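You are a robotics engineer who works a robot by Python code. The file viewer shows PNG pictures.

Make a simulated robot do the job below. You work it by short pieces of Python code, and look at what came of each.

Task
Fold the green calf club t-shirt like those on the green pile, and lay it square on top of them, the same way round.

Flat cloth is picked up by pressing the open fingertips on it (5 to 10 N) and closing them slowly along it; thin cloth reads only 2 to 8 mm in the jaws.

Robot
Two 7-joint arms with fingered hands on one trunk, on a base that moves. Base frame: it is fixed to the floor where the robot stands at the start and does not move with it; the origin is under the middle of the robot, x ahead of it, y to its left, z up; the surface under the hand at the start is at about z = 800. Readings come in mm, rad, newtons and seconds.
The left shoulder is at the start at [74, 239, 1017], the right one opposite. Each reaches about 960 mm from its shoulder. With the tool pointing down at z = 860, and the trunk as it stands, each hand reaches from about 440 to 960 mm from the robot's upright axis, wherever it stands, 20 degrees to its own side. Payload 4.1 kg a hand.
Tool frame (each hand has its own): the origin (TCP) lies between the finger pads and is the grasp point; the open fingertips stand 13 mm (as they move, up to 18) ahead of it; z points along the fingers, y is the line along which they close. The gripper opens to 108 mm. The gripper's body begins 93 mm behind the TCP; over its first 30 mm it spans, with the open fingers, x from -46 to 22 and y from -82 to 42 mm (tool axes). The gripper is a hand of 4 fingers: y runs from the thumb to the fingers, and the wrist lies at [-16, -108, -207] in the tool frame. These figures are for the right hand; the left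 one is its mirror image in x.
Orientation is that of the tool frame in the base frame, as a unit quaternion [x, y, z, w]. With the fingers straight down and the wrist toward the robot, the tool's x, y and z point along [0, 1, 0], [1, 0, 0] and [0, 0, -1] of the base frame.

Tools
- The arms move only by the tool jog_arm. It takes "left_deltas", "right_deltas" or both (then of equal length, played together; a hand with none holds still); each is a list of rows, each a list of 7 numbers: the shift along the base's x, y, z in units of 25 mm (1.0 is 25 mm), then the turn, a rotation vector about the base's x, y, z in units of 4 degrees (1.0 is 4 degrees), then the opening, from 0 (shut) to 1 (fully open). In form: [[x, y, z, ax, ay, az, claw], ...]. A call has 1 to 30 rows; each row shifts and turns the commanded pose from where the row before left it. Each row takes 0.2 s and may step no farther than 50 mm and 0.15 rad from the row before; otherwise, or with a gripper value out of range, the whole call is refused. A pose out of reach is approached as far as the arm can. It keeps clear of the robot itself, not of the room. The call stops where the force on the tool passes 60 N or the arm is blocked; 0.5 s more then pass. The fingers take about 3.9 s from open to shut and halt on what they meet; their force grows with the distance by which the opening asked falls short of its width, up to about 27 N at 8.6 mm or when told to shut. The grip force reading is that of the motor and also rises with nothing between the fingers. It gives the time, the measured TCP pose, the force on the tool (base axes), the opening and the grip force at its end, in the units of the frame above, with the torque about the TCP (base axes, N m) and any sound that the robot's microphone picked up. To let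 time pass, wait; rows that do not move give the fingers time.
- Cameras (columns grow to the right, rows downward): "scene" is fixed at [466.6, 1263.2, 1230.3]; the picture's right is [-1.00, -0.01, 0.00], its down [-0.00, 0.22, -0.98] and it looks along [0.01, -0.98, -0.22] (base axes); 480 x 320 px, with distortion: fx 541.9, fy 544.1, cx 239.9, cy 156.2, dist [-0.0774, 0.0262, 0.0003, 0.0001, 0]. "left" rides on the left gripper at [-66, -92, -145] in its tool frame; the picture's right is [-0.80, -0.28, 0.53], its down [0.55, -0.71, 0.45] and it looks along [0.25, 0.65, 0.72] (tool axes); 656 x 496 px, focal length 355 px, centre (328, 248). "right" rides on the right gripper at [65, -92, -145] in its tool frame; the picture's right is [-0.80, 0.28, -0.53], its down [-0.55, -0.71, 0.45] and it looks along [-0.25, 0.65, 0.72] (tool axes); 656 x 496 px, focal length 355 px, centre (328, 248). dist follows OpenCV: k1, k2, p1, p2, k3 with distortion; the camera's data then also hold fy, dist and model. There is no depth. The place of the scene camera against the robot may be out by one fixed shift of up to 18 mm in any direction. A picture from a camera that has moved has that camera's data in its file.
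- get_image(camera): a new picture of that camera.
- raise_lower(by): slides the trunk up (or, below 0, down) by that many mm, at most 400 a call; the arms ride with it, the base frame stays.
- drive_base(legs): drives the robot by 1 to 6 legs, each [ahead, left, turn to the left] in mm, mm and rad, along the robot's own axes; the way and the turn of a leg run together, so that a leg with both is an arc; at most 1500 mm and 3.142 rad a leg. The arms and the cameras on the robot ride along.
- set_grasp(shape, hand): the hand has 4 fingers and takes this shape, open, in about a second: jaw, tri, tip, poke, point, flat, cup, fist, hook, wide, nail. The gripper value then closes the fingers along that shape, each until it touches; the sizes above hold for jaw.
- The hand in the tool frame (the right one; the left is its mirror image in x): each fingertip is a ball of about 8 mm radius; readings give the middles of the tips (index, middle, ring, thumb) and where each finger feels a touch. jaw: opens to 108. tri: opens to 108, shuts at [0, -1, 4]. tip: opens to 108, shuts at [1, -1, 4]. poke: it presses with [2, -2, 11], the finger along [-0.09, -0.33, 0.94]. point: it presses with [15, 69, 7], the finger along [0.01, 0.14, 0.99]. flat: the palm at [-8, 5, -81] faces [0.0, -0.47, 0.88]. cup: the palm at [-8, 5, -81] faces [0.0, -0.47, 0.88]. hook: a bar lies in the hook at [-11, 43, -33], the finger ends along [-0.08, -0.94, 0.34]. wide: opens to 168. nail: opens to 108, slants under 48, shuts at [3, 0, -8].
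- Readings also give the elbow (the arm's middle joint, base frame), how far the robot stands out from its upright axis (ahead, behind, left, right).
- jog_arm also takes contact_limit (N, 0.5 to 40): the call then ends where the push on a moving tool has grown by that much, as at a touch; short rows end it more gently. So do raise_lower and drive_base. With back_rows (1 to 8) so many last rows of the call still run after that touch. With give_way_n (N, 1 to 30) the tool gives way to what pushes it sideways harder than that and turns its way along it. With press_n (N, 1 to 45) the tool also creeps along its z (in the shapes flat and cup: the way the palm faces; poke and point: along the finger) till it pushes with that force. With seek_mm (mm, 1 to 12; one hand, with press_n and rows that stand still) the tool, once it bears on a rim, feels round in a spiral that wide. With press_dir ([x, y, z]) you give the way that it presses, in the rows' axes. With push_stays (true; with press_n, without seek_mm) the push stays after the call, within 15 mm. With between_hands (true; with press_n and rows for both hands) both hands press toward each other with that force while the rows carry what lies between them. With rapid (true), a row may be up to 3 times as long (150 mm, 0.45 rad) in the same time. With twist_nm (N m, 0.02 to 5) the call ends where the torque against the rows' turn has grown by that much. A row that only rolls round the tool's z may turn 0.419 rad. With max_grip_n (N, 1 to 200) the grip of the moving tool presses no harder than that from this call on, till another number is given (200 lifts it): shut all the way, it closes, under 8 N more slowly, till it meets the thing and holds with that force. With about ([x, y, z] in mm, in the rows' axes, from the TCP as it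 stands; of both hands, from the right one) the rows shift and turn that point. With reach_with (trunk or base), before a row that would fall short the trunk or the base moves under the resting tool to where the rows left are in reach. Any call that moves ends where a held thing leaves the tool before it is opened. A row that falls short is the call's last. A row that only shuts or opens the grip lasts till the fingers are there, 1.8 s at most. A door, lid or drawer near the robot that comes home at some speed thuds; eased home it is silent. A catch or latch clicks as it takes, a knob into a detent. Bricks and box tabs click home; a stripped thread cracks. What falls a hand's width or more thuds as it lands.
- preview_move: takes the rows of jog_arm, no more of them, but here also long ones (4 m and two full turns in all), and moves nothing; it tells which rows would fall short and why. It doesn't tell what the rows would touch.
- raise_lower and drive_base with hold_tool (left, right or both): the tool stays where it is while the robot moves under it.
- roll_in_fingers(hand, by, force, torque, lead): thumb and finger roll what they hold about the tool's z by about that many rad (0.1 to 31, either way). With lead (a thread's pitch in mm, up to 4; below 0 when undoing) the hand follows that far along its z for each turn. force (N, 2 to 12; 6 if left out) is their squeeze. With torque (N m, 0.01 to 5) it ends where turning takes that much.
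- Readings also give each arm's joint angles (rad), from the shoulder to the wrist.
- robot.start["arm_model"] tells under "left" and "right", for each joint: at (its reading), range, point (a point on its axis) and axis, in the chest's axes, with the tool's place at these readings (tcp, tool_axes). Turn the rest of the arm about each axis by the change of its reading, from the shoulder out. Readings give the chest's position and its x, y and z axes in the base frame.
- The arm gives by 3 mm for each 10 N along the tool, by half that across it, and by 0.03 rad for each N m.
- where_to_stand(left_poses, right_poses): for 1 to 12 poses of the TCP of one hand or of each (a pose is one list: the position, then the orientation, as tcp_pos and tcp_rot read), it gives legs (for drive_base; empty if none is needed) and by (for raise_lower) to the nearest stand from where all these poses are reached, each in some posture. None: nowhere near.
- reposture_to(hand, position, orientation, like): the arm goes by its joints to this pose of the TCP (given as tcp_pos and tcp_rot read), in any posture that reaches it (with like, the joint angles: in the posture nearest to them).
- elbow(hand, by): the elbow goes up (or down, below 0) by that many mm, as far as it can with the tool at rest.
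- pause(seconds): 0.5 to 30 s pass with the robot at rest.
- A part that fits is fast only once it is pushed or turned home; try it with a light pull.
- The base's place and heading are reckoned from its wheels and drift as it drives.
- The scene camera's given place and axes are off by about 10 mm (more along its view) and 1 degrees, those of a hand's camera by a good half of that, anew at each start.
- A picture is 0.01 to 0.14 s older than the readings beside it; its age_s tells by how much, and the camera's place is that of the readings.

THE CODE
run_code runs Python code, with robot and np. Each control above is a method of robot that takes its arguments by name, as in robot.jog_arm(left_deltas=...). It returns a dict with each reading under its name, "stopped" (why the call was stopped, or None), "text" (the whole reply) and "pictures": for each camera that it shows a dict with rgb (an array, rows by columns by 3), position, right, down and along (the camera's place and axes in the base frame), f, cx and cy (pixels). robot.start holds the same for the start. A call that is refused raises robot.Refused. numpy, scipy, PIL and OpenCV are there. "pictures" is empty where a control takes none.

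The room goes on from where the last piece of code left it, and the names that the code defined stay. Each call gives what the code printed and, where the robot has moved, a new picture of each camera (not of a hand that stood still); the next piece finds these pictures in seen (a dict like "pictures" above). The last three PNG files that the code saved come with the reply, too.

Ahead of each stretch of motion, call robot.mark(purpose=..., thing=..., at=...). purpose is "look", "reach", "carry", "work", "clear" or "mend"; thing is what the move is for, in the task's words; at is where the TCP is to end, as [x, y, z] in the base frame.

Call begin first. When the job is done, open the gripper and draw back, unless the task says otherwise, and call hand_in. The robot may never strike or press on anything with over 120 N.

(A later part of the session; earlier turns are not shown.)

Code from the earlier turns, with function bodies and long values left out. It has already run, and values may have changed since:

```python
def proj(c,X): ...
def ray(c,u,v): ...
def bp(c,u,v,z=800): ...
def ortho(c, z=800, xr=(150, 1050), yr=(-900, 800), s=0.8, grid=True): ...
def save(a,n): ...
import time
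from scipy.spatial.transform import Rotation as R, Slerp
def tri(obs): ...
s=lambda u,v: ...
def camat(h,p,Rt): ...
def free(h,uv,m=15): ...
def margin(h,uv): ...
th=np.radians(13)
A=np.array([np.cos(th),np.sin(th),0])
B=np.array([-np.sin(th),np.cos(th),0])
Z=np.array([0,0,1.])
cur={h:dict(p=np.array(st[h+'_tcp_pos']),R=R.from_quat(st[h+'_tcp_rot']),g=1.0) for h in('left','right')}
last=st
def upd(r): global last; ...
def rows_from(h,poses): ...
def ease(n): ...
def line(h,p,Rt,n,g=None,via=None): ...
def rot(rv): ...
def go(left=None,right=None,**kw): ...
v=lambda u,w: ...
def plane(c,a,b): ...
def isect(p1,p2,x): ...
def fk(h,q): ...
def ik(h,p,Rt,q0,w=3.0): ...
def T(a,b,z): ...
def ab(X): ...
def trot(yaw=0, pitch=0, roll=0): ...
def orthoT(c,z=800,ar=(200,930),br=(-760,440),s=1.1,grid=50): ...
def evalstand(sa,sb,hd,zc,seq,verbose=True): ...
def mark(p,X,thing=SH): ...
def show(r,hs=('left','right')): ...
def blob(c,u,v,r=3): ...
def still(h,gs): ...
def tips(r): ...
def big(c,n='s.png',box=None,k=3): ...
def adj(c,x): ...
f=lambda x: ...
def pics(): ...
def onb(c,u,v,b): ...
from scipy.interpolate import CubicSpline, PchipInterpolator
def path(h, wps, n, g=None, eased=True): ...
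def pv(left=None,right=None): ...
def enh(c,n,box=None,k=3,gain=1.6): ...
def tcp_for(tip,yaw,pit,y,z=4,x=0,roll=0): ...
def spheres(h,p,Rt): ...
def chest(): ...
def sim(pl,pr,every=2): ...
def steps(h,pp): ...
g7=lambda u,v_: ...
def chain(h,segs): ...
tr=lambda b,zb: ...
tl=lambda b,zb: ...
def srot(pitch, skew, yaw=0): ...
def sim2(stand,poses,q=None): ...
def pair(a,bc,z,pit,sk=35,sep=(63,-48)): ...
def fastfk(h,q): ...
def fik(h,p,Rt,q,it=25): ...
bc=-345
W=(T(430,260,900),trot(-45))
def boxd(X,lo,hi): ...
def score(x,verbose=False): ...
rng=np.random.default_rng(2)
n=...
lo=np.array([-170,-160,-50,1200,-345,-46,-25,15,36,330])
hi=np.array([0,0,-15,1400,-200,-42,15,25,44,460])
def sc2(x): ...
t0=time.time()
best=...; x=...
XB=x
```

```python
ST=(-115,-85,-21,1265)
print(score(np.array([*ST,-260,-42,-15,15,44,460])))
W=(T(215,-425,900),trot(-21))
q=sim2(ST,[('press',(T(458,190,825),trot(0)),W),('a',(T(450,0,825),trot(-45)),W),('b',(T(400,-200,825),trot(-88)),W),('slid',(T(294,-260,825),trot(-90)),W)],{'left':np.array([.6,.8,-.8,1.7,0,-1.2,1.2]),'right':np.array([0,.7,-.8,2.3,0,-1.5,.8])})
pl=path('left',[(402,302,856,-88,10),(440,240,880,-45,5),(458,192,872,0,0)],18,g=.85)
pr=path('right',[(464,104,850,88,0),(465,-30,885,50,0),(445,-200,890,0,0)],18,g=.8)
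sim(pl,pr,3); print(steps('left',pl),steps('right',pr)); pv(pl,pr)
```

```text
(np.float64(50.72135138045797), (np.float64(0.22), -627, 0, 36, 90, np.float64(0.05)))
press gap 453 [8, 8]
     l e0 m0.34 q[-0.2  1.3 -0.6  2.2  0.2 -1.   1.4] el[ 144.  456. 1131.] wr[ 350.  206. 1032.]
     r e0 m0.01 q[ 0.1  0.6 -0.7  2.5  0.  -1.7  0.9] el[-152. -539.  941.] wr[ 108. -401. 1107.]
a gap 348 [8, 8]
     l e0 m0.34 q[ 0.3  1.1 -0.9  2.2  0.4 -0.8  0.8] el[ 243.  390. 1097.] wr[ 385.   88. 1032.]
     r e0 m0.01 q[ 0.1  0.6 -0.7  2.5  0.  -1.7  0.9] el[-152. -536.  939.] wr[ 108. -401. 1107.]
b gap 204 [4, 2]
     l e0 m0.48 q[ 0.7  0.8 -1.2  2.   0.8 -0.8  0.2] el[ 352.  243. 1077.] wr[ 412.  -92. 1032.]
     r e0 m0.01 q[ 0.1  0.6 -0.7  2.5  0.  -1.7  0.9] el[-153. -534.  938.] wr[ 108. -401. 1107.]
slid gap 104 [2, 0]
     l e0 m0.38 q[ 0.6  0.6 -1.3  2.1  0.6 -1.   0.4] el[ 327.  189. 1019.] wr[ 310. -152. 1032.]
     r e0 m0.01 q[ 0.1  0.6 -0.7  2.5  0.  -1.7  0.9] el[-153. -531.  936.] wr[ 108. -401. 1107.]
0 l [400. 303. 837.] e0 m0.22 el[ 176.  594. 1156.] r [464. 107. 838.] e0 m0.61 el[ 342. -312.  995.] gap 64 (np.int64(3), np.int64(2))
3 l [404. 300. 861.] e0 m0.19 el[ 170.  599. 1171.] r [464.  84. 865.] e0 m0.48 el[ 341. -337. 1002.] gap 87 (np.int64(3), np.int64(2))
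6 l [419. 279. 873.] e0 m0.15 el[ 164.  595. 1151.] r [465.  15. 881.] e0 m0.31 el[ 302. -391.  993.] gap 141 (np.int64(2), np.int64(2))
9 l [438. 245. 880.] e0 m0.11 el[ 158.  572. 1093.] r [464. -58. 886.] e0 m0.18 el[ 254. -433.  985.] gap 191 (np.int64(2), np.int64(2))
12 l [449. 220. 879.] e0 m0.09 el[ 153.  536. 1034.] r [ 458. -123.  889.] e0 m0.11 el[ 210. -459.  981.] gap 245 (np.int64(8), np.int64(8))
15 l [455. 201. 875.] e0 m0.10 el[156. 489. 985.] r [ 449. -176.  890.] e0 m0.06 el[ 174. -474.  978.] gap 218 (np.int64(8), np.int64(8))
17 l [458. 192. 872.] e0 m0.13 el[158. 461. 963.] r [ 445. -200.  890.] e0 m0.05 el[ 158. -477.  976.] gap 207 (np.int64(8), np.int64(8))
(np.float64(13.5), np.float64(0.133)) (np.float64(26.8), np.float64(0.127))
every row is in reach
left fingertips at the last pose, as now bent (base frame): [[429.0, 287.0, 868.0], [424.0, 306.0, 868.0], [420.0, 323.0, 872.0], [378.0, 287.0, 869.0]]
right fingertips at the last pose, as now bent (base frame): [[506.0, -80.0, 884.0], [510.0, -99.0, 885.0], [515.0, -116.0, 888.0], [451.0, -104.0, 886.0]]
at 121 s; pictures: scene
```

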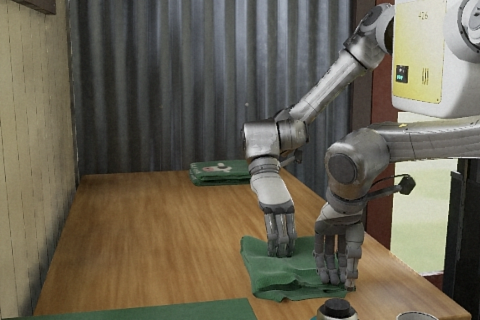

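```python
pr=path('right',[(464,104,850,88,0),(467,-30,882,50,0),(465,-195,885,0,0)],18,g=.8)
mark('reach',T(458,190,825))
r=go(left=pl,right=pr)
Q=pics(); big(Q['scene'],box=(200,190,380,310),k=8); QB=Q
save(np.hstack([orthoT(Q['left'],z=815,ar=(320,600),br=(20,360),s=2),orthoT(Q['right'],z=815,ar=(320,600),br=(20,360),s=2)]),'o2.png')
```

```text
t 126.0 stopped: None base [-1.8, -1.8, 0.231] chest [2.8, 0.7, 1264.8]
  left ab [458.3 192.7 872.3] ypr [0.1 0.  0. ] F [-0.2, 1.4, 1.0] open 93.3 grip 0.1 elb [151. 455. 957.] q [0.155, 0.661, -0.784, 2.389, 0.03, -1.604, 1.016]
  right ab [ 465.9 -196.   883.4] ypr [-0.   0.3 -0.1] F [-0.1, 0.7, -0.6] open 89.7 grip 0.0 elb [ 143. -423.  936.] q [0.122, 0.559, -0.665, 2.389, 0.035, -1.658, 0.871]
at 126 s; pictures: scene, right, left, s.png, o2.png
```

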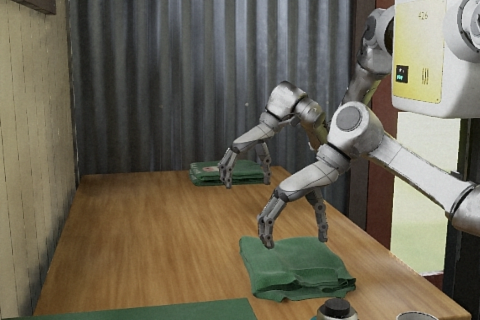

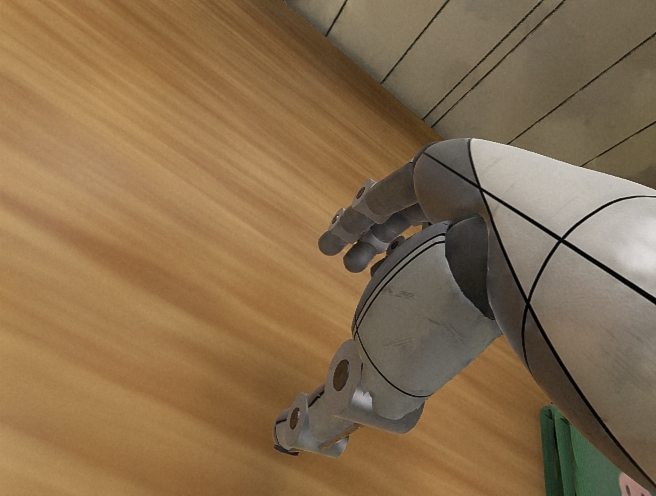

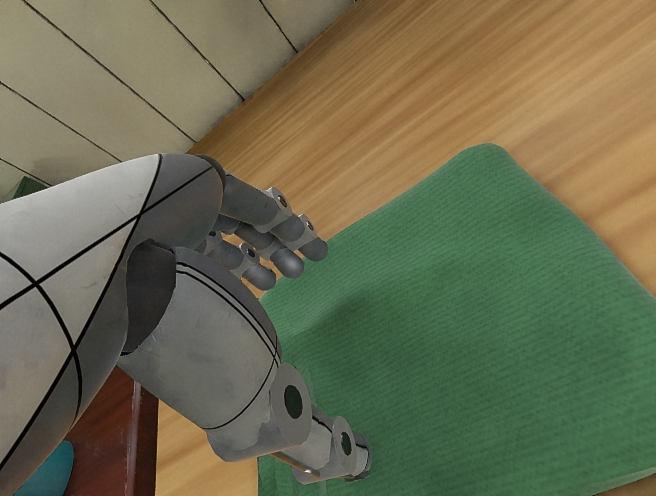

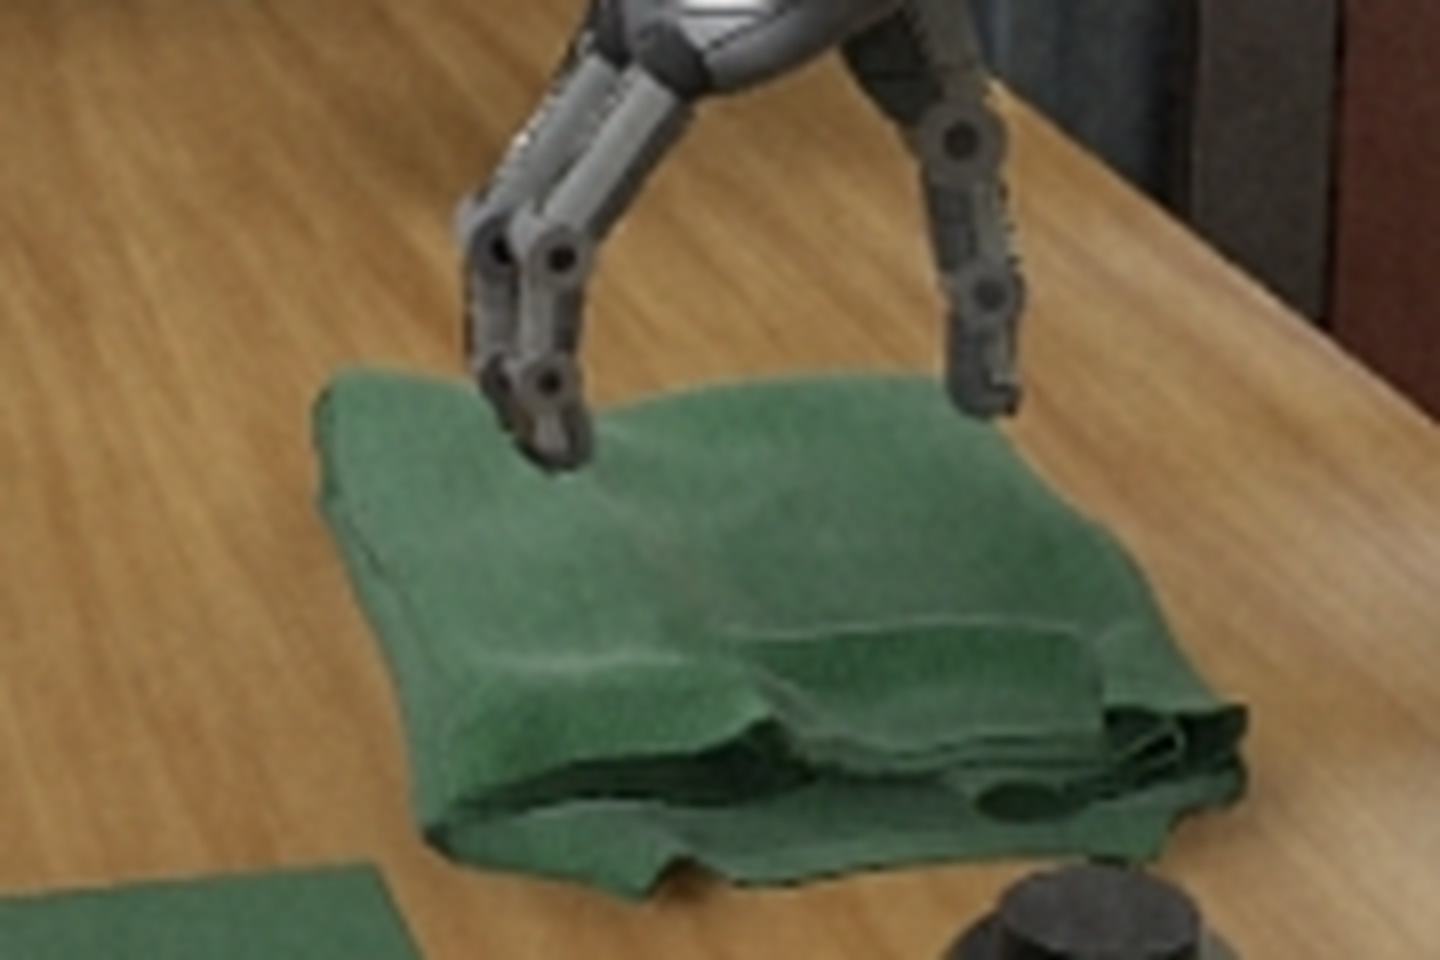

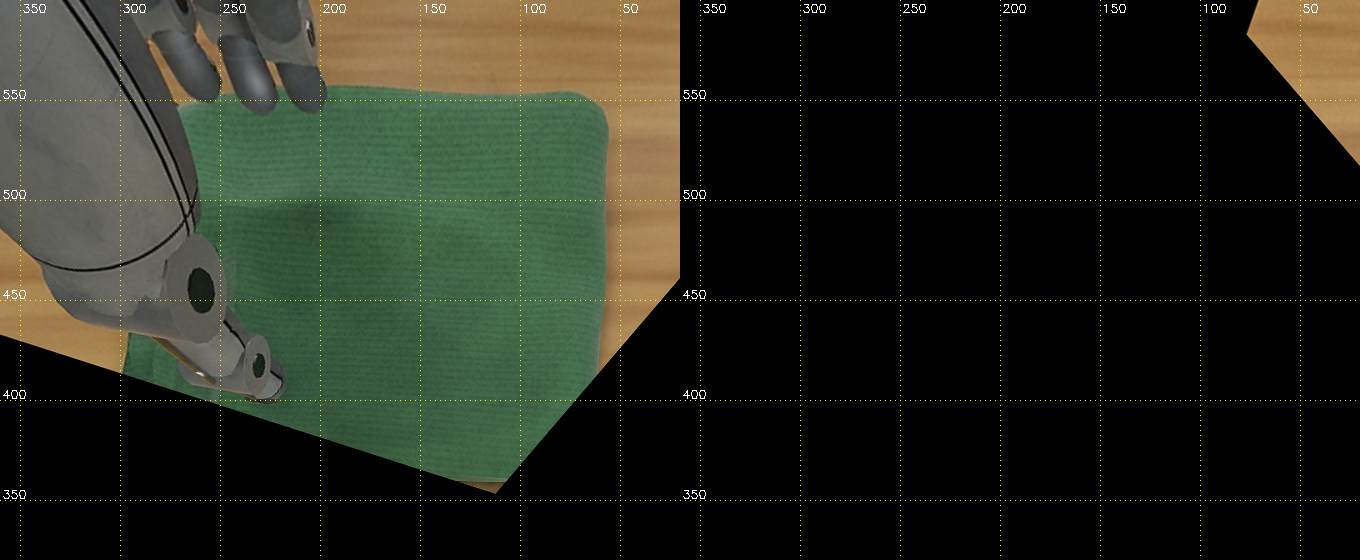

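```python
r=robot.drive_base(legs=[[-96,-104,-0.371]],hold_tool='left'); upd(r); show(r); print(r['stands out'],[k for k in r if 'sound' in k])
x,y,hd=r['robot x, y, heading']; print(ab(np.array([x,y,0])).round(),np.degrees(hd-th))
Q=pics()
save(np.hstack([orthoT(QB['left'],z=815,ar=(320,600),br=(20,360),s=2),orthoT(Q['left'],z=815,ar=(320,600),br=(20,360),s=2)]),'o2.png')
```

```text
t 129.8 stopped: None base [-90.5, -108.3, -0.144] chest [-88.9, -107.4, 1264.7]
  left ab [459.  190.4 871.1] ypr [-0.4  0.4 -0. ] F [-1.0, 0.1, 0.4] open 93.3 grip 0.0 elb [  99.  436. 1067.] q [-0.298, 1.028, -0.185, 2.292, 0.316, -1.225, 1.068]
  right ab [ 249.  -436.8  883.7] ypr [-21.4   0.2  -0.1] F [1.1, 0.9, 0.3] open 89.7 grip 0.0 elb [-134. -531.  935.] q [0.124, 0.557, -0.665, 2.388, 0.035, -1.66, 0.871]
[540.0, 290.0, 650.0, 500.0] []
[-113.  -85.    0.] -21.250592249883855
at 130 s; pictures: scene, right, o2.png
```

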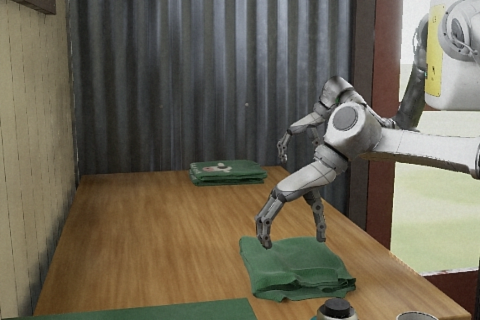

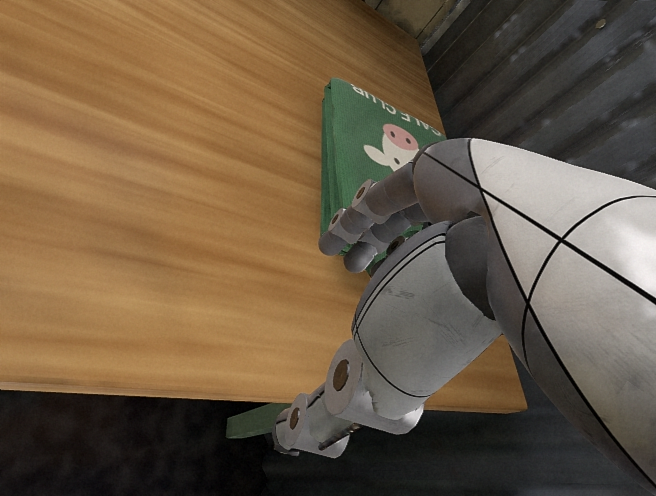

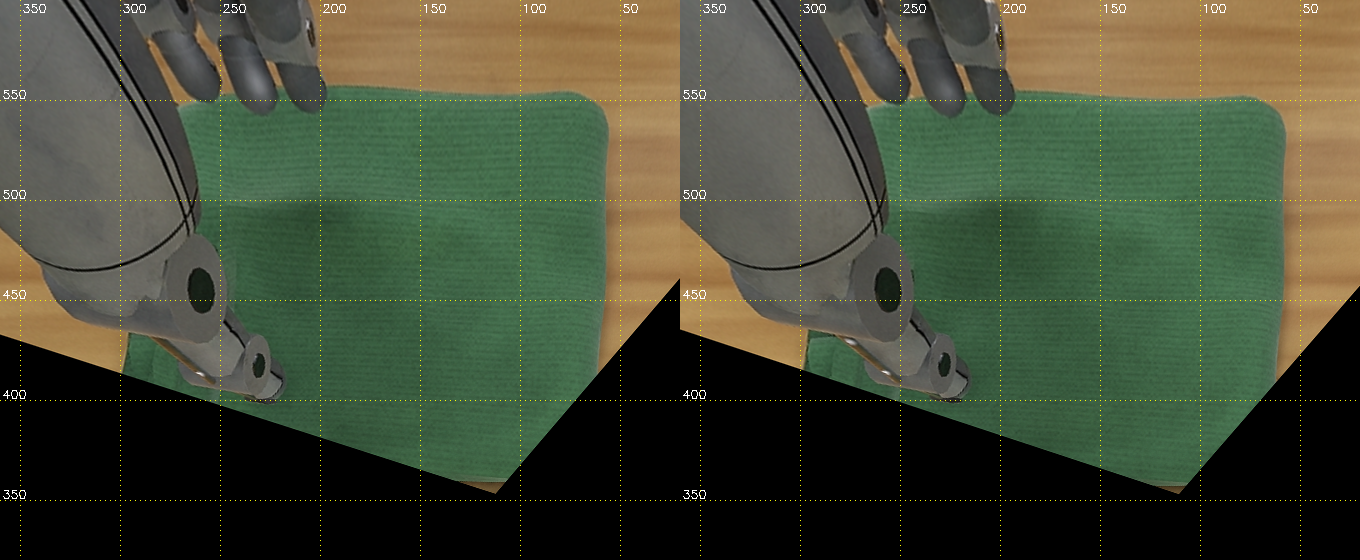

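```python
VR=Q['right']
print([ab(bp(VR,u,v_,800)).round() for u,v_ in [(2,381),(130,388),(260,394),(450,403),(526,408)]])
print('pile',[ab(bp(VR,u,v_,830)).round() for u,v_ in [(335,78),(390,133),(409,139)]])
enh(VR,'r.png',box=(0,300,656,496),k=2,gain=1.3)
sv=dict(cur['left']); cur['left']['p']=T(456,186,828)
ps=path('left',[(452,60,828,-28,0),(440,-80,828,-62,0),(400,-205,828,-85,0),(340,-252,828,-87.5,0),(290,-260,828,-87.5,0)],28); print(steps('left',ps)); sim(ps,None,4); cur['left'].update(sv)
```

```text
[array([ 223., -308.,  800.]), array([ 224., -362.,  800.]), array([ 225., -437.,  800.]), array([ 228., -617.,  800.]), array([ 228., -733.,  800.])]
pile [array([ 558., -489.,  830.]), array([ 512., -564.,  830.]), array([ 520., -595.,  830.])]
(np.float64(23.5), np.float64(0.095))
0 l [456. 176. 828.] e0 m0.31 el[  95.  421. 1043.] r [ 249. -437.  884.] e0 m0.13 el[-132. -531.  935.] gap 437 (np.int64(8), np.int64(8))
4 l [455. 120. 828.] e0 m0.29 el[ 128.  415. 1047.] r [ 249. -437.  884.] e0 m0.13 el[-132. -532.  936.] gap 400 (np.int64(8), np.int64(8))
8 l [451.  45. 828.] e0 m0.30 el[ 179.  397. 1049.] r [ 249. -437.  884.] e0 m0.13 el[-132. -532.  936.] gap 357 (np.int64(8), np.int64(8))
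12 l [445. -40. 828.] e0 m0.34 el[ 242.  361. 1054.] r [ 249. -437.  884.] e0 m0.13 el[-132. -533.  937.] gap 317 (np.int64(8), np.int64(8))
16 l [ 430. -129.  828.] e0 m0.41 el[ 301.  301. 1054.] r [ 249. -437.  884.] e0 m0.13 el[-132. -534.  937.] gap 269 (np.int64(8), np.int64(8))
20 l [ 398. -209.  828.] e0 m0.47 el[ 333.  235. 1045.] r [ 249. -437.  884.] e0 m0.13 el[-132. -535.  938.] gap 188 (np.int64(2), np.int64(0))
24 l [ 333. -254.  828.] e0 m0.42 el[ 323.  195. 1015.] r [ 249. -437.  884.] e0 m0.13 el[-132. -535.  938.] gap 119 (np.int64(2), np.int64(0))
27 l [ 290. -260.  828.] e0 m0.36 el[309. 188. 998.] r [ 249. -437.  884.] e0 m0.13 el[-132. -536.  938.] gap 102 (np.int64(6), np.int64(8))
at 130 s; pictures: r.png
```

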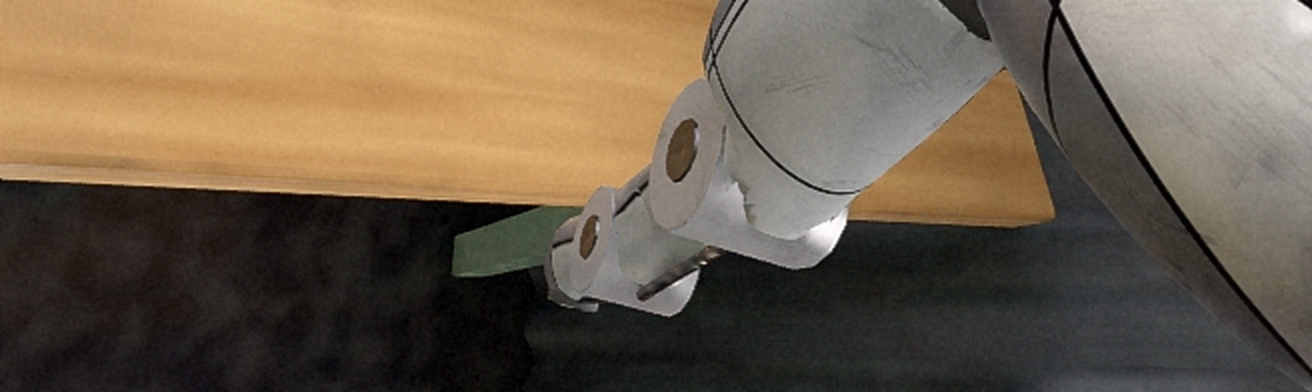

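```python
mark('carry',T(290,-260,826))
r=go(left=line('left',T(456,186,833),trot(0),4))
r=go(left=still('left',[.85]*6),press_n=5)
z=cur['left']['p'][2]
ps=path('left',[(452,60,z,-28,0),(440,-80,z,-62,0),(400,-205,z,-85,0),(340,-252,z,-87.5,0),(290,-260,z,-87.5,0)],29)
if pv(ps):
    r=go(left=ps,press_n=5); tips(r)
    Q=pics(); big(Q['scene'],box=(180,140,380,260),k=7)
    save(np.hstack([orthoT(Q['left'],z=815,ar=(120,460),br=(-420,-100),s=2),orthoT(Q['right'],z=815,ar=(120,460),br=(-420,-100),s=2)]),'o2.png')
```

```text
t 131.6 stopped: None base [-90.4, -108.3, -0.142] chest [-89.1, -107.6, 1264.7]
  left ab [455.3 185.2 833.5] ypr [ 0.1  0.  -0.2] F [1.1, 0.8, 0.7] open 93.3 grip 0.2 elb [  87.  421. 1042.] q [-0.298, 0.951, -0.244, 2.222, 0.218, -1.173, 1.063]
t 133.3 stopped: None base [-90.4, -108.3, -0.144] chest [-89.2, -107.8, 1264.7]
  left ab [455.5 185.3 826.7] ypr [ 0.1 -0.1 -0.2] F [0.3, 0.1, 1.2] open 93.1 grip 0.0 elb [  85.  420. 1038.] q [-0.298, 0.939, -0.251, 2.206, 0.204, -1.159, 1.059]
every row is in reach
left fingertips at the last pose, as now bent (base frame): [[348.0, -242.0, 822.0], [365.0, -237.0, 822.0], [382.0, -233.0, 825.0], [333.0, -135.0, 823.0]]
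t 139.5 stopped: None base [-90.4, -108.3, -0.144] chest [-88.6, -109.1, 1264.8]
  left ab [ 290.3 -261.5  822.6] ypr [-87.3  -0.3   0.5] F [2.0, 2.7, 5.7] open 73.0 grip 0.9 elb [284. 185. 974.] q [0.492, 0.541, -1.117, 2.15, 0.508, -1.154, 0.274]
   left_fingertips [[-8.1, 46.1, 4.4], [10.1, 45.0, 3.5], [26.9, 39.6, 0.7], [5.4, -45.7, 2.3]]
   right_fingertips [[9.5, 51.3, 4.7], [-9.7, 51.0, 4.2], [-28.6, 51.3, 0.4], [-6.3, -50.5, 2.5]]
at 140 s; pictures: scene, left, s.png, o2.png
```

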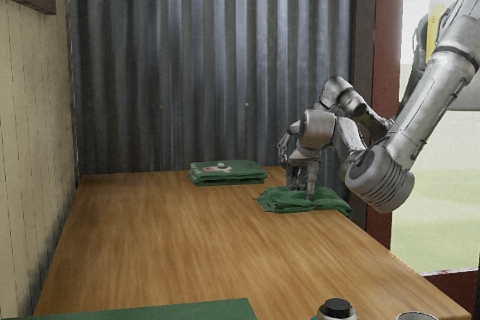

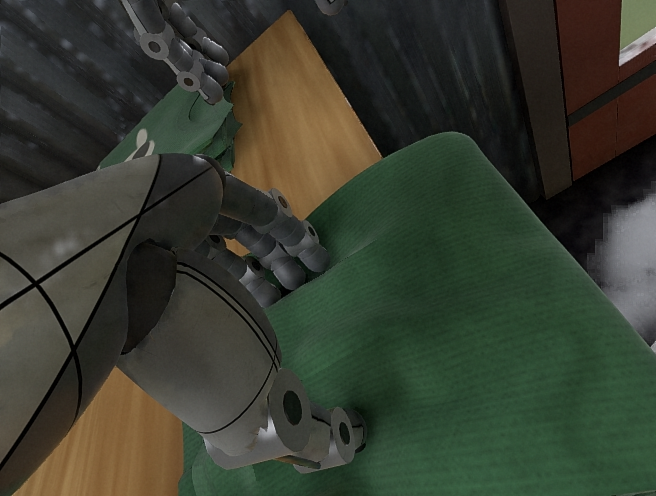

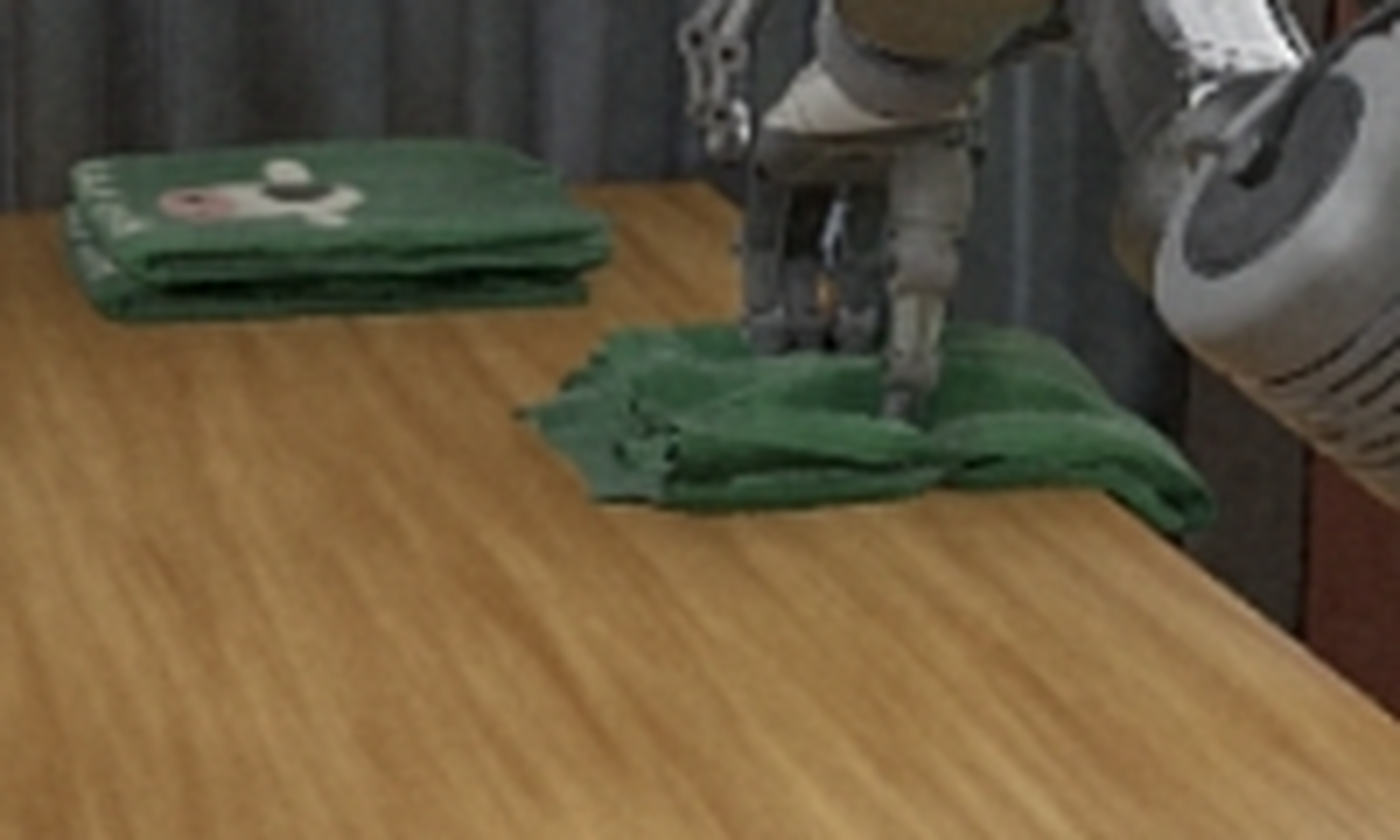

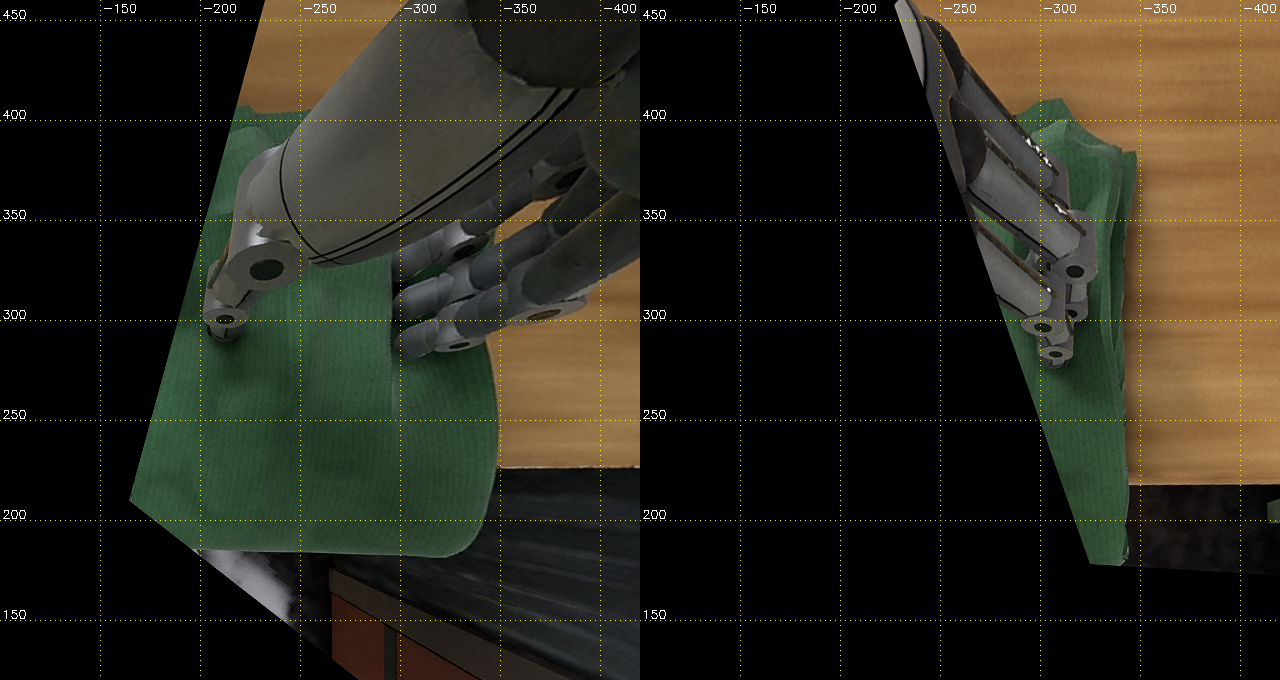

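```python
SC=Q['scene']; g7=lambda u,v_:(180+u/7-.43,140+v_/7-.43)
for n,uv,b in [('fold tip',(1210,505),-172),('fold bottom',(1185,535),-172),('table edge',(1100,490),-168),('top at edge',(1090,420),-180),('neck pt',(590,497),-205),('shoulder',(665,505),-172)]: print(n,onb(SC,*g7(*uv),b).round())
big(Q['right'],'r.png',box=(0,100,330,496),k=3)
def thumb_pose(h,a,b,z,pit,sk,y,yaw=0):
    Rt=srot(pit,sk,yaw); x=np.interp(y,[8,60],[-1,7.5])*(1 if h=='left' else -1)
    return T(a,b,z)-Rt.apply([x,-y,2.5]),Rt
def posepath(h,keys,n,g=None,eased=True):
    # keys: list of (p,R); smooth path from the present pose
    ks=[(cur[h]['p'],cur[h]['R'])]+list(keys); Pp=np.array([k[0] for k in ks]); Rs=R.concatenate([k[1] for k in ks])
    dr=np.array([np.degrees((ks[i+1][1]*ks[i][1].inv()).magnitude()) for i in range(len(ks)-1)])
    d=np.r_[0,np.cumsum(np.hypot(np.linalg.norm(np.diff(Pp,axis=0),axis=1),2.5*dr)+1e-3)]; d/=d[-1]
    f=PchipInterpolator(d,np.stack([Pp@A,Pp@B,Pp[:,2]],1)); sl=Slerp(d,Rs); ts=np.minimum(ease(n) if eased else np.arange(1,n+1)/n,1)
    gs=[cur[h]['g']]*n if g is None else ([g]*n if np.isscalar(g) else list(g))
    return [(T(*f(t)),sl(t),gg) for t,gg in zip(ts,gs)]
PIT,SK=-46,43
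kl=[(T(290,-260,860),trot(-85,0)),thumb_pose('left',185,-200,850,-25,28,61,-25),thumb_pose('left',160,-196,800,PIT,SK,61)]
kr=[(T(240,-420,880),trot(-15,-10)),thumb_pose('right',165,-345,835,-35,0,61,-3),thumb_pose('right',160,-305,800,PIT,0,61)]
pl=posepath('left',kl,18,g=1); pr=posepath('right',kr,18,g=1)
print(steps('left',pl),steps('right',pr)); sim(pl,pr,2); pv(pl,pr)
```

```text
fold tip [ 175. -172.  795.]
fold bottom [ 184. -172.  784.]
table edge [ 221. -168.  805.]
top at edge [ 222. -180.  829.]
neck pt [ 410. -205.  802.]
shoulder [ 390. -172.  808.]
(np.float64(14.5), np.float64(0.134)) (np.float64(11.7), np.float64(0.064))
0 l [ 290. -261.  834.] e0 m0.34 el[289. 184. 980.] r [ 247. -435.  883.] e0 m0.12 el[-142. -531.  934.] gap 101 (np.int64(4), np.int64(8))
2 l [ 290. -260.  860.] e0 m0.29 el[300. 181. 989.] r [ 243. -426.  881.] e0 m0.11 el[-169. -526.  933.] gap 93 (np.int64(4), np.int64(4))
4 l [ 286. -257.  868.] e0 m0.24 el[263. 203. 965.] r [ 237. -413.  879.] e0 m0.11 el[-201. -517.  933.] gap 86 (np.int64(2), np.int64(2))
6 l [ 274. -251.  874.] e0 m0.20 el[199. 222. 934.] r [ 231. -395.  878.] e0 m0.12 el[-232. -507.  935.] gap 82 (np.int64(2), np.int64(2))
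8 l [ 256. -242.  879.] e0 m0.18 el[111. 233. 909.] r [ 224. -373.  876.] e0 m0.15 el[-261. -495.  938.] gap 78 (np.int64(0), np.int64(0))
10 l [ 238. -232.  881.] e0 m0.22 el[ 12. 233. 902.] r [ 217. -351.  874.] e0 m0.21 el[-288. -479.  942.] gap 70 (np.int64(0), np.int64(0))
12 l [ 224. -222.  879.] e0 m0.32 el[-88. 223. 918.] r [ 211. -332.  869.] e0 m0.29 el[-312. -454.  943.] gap 63 (np.int64(8), np.int64(8))
14 l [ 211. -212.  867.] e0 m0.31 el[-224.  124.  977.] r [ 206. -315.  860.] e0 m0.39 el[-333. -415.  942.] gap 46 (np.int64(8), np.int64(8))
16 l [ 201. -203.  854.] e0 m0.15 el[-256.   69. 1011.] r [ 202. -302.  849.] e0 m0.46 el[-333. -427.  946.] gap 33 (np.int64(8), np.int64(8))
17 l [ 197. -200.  849.] e0 m0.15 el[-258.   68. 1013.] r [ 201. -298.  846.] e0 m0.49 el[-325. -447.  948.] gap 29 (np.int64(8), np.int64(8))
every row is in reach
left fingertips at the last pose, as now bent (base frame): [[268.0, -151.0, 881.0], [273.0, -136.0, 872.0], [274.0, -120.0, 861.0], [209.0, -153.0, 810.0]]
right fingertips at the last pose, as now bent (base frame): [[298.0, -227.0, 879.0], [302.0, -246.0, 879.0], [303.0, -264.0, 882.0], [231.0, -258.0, 807.0]]
at 140 s; pictures: scene, r.png
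```

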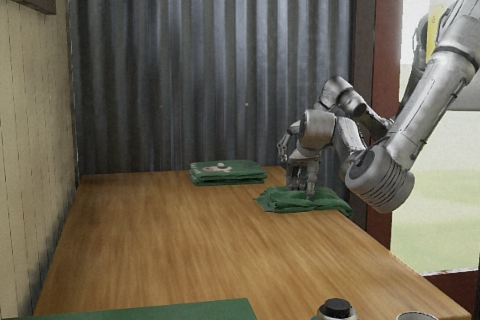

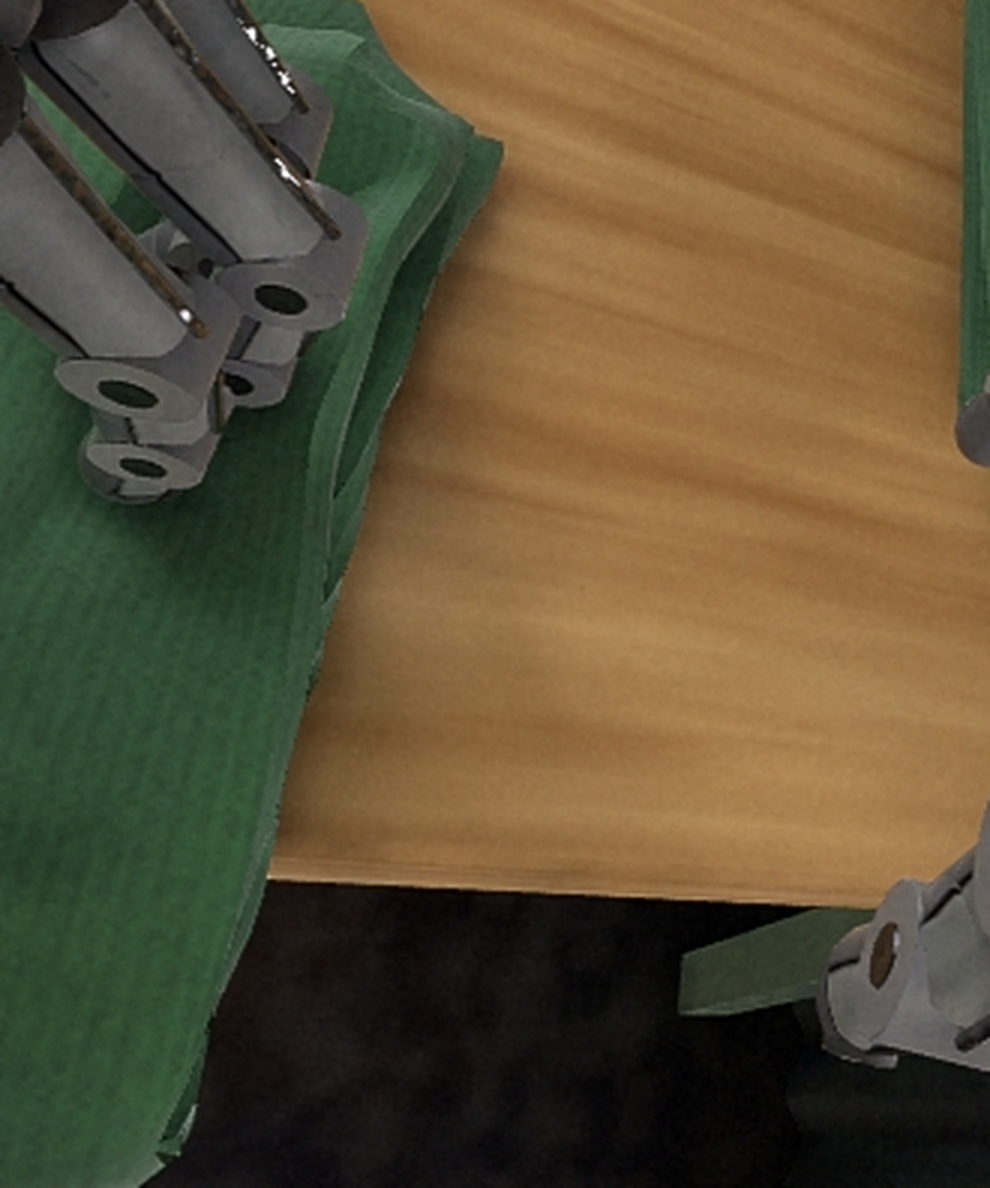

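```python
pl=still('left',[.93,1,1])+posepath('left',kl,18,g=1); pr=posepath('right',kr,21,g=1)
mark('reach',T(206,-196,815))
r=go(left=pl,right=pr); print(r['stands out'])
Q=pics(); big(Q['scene'],box=(220,140,420,260),k=7)
save(np.hstack([orthoT(Q['left'],z=805,ar=(120,460),br=(-420,-100),s=2),orthoT(Q['right'],z=805,ar=(120,460),br=(-420,-100),s=2)]),'o2.png')
```

```text
t 146.4 stopped: None base [-90.4, -108.3, -0.144] chest [-91.4, -107.9, 1264.8]
  left ab [ 196.8 -198.6  846.6] ypr [ -0.5 -46.  -43. ] F [0.9, 1.9, 0.6] open 104.7 grip 0.1 elb [-17. 280. 923.] q [-0.325, 0.447, -1.042, 1.852, -1.904, -0.848, 2.449]
  right ab [ 200.3 -297.1  845.9] ypr [ -0.  -45.9  -0.2] F [0.5, 2.7, -0.6] open 103.4 grip 0.1 elb [-348. -247.  951.] q [-0.691, 0.084, -0.469, 2.033, -1.173, 0.126, 0.991]
[430.0, 290.0, 450.0, 310.0]
at 146 s; pictures: scene, right, left, s.png, o2.png
```

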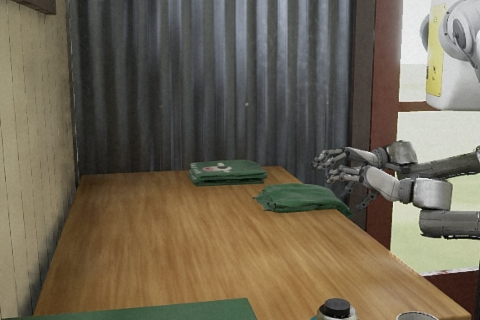

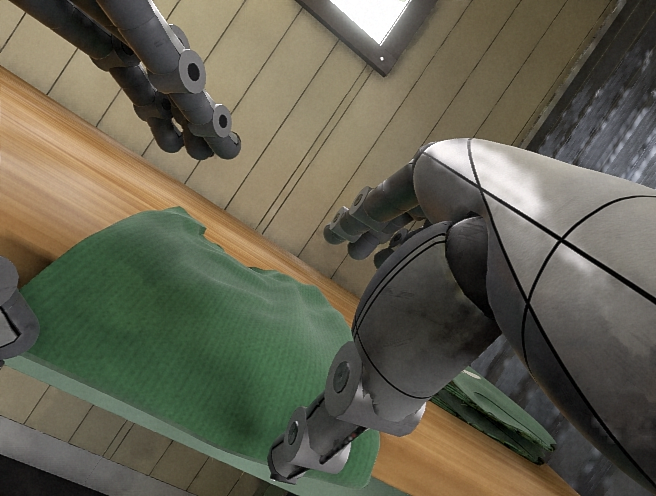

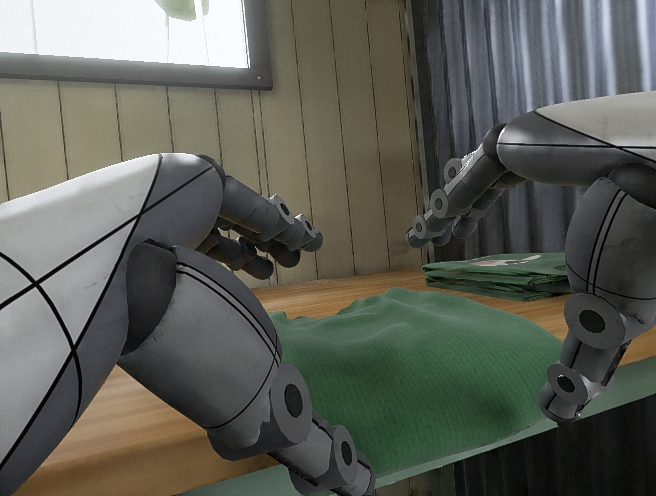

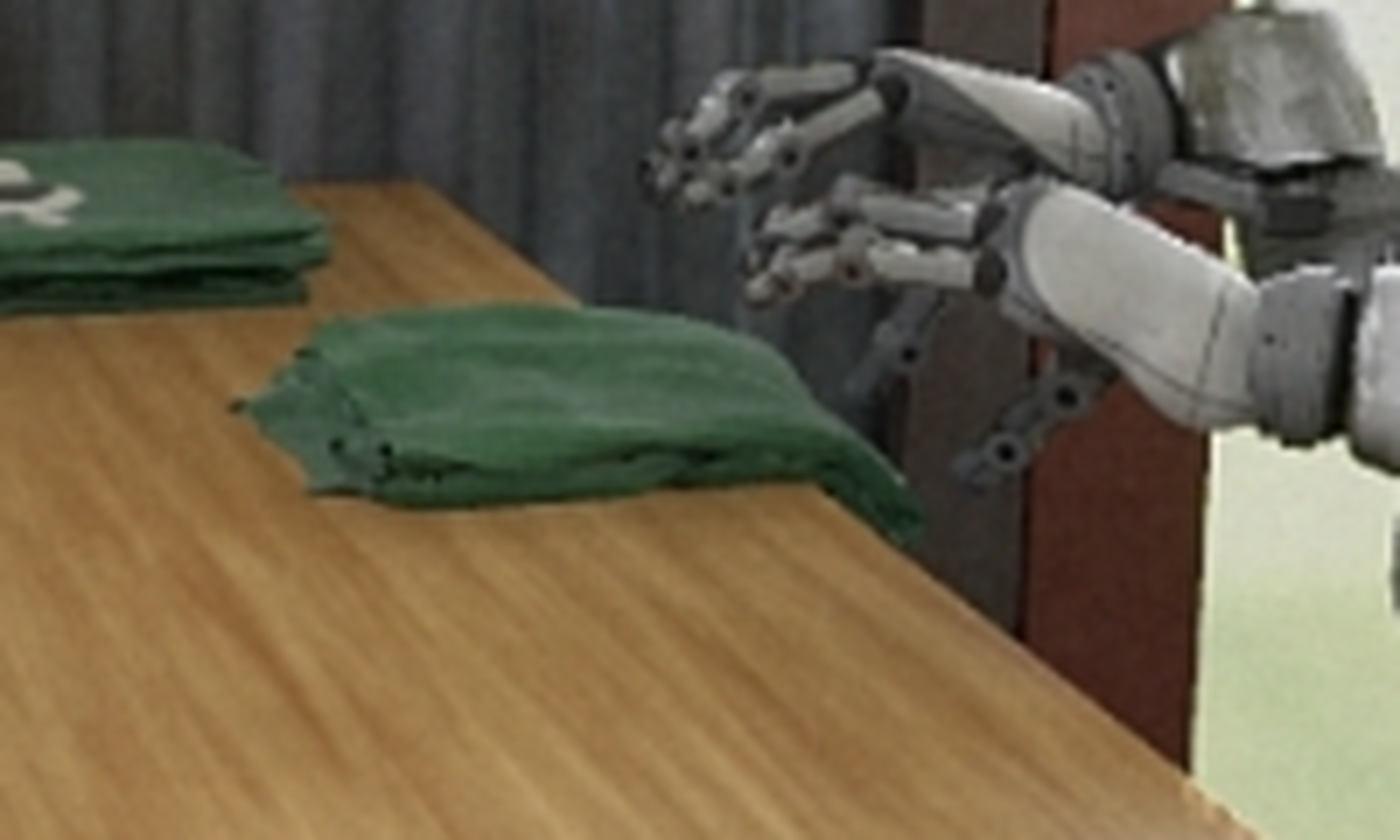

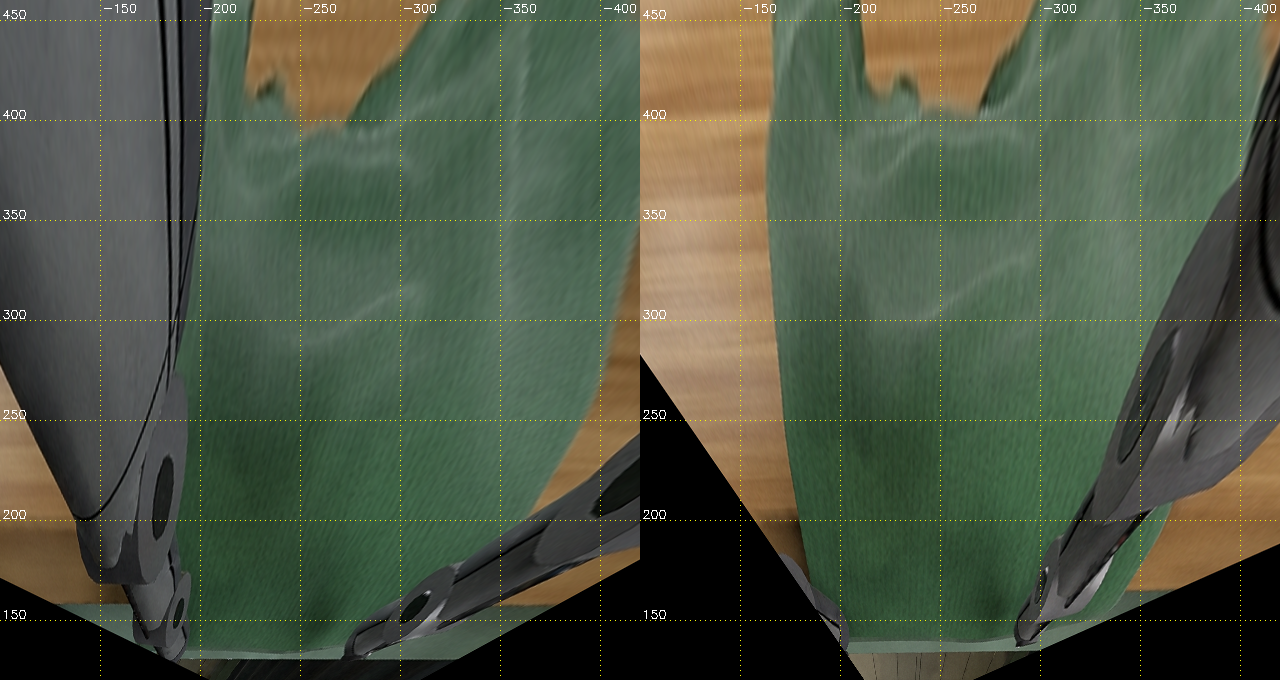

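```python
def ona(c,u,v,a):
    d=ray(c,u,v); return ab(c['position']+d*(a-A@c['position'])/(A@d))
SC=Q['scene']; g7=lambda u,v_:(220+u/7-.43,140+v_/7-.43)
for n,uv,b in [('fold tip',(925,520),-172),('fold bottom',(905,548),-172),('table edge',(820,485),-168),('thumbL',(968,468),-196),('thumbR',(860,385),-305)]: print(n,onb(SC,*g7(*uv),b).round())
for h in cur: print(h,'thumb',ab(cur[h]['p']+cur[h]['R'].apply(last[h+'_fingertips'][3])).round())
for uv in [(24,356),(100,392),(180,432),(260,463),(362,489),(376,470)]: print('R',ona(Q['right'],*uv,181).round())
for uv in [(376,474),(450,457),(540,421)]: print('L',ona(Q['left'],*uv,181).round())
print('edge R',ab(bp(Q['right'],410,492,775)).round(), 'side edges at table edge',ona(Q['right'],22,292,222).round(),ona(Q['right'],378,440,222).round())
enh(Q['right'],'r.png',box=(0,200,480,496),k=3,gain=1.3)
```

```text
fold tip [ 176. -172.  789.]
fold bottom [ 184. -172.  778.]
table edge [ 221. -168.  807.]
thumbL [ 149. -196.  801.]
thumbR [ 149. -305.  805.]
left thumb [ 160. -195.  799.]
right thumb [ 159. -304.  800.]
R [ 181. -195.  775.]
R [ 181. -226.  775.]
R [ 181. -263.  774.]
R [ 181. -303.  777.]
R [ 181. -357.  787.]
R [ 181. -357.  799.]
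L [ 181. -212.  773.]
L [ 181. -254.  769.]
L [ 181. -316.  773.]
edge R [ 220. -421.  775.] side edges at table edge [ 222. -169.  774.] [ 222. -379.  794.]
at 146 s; pictures: r.png
```

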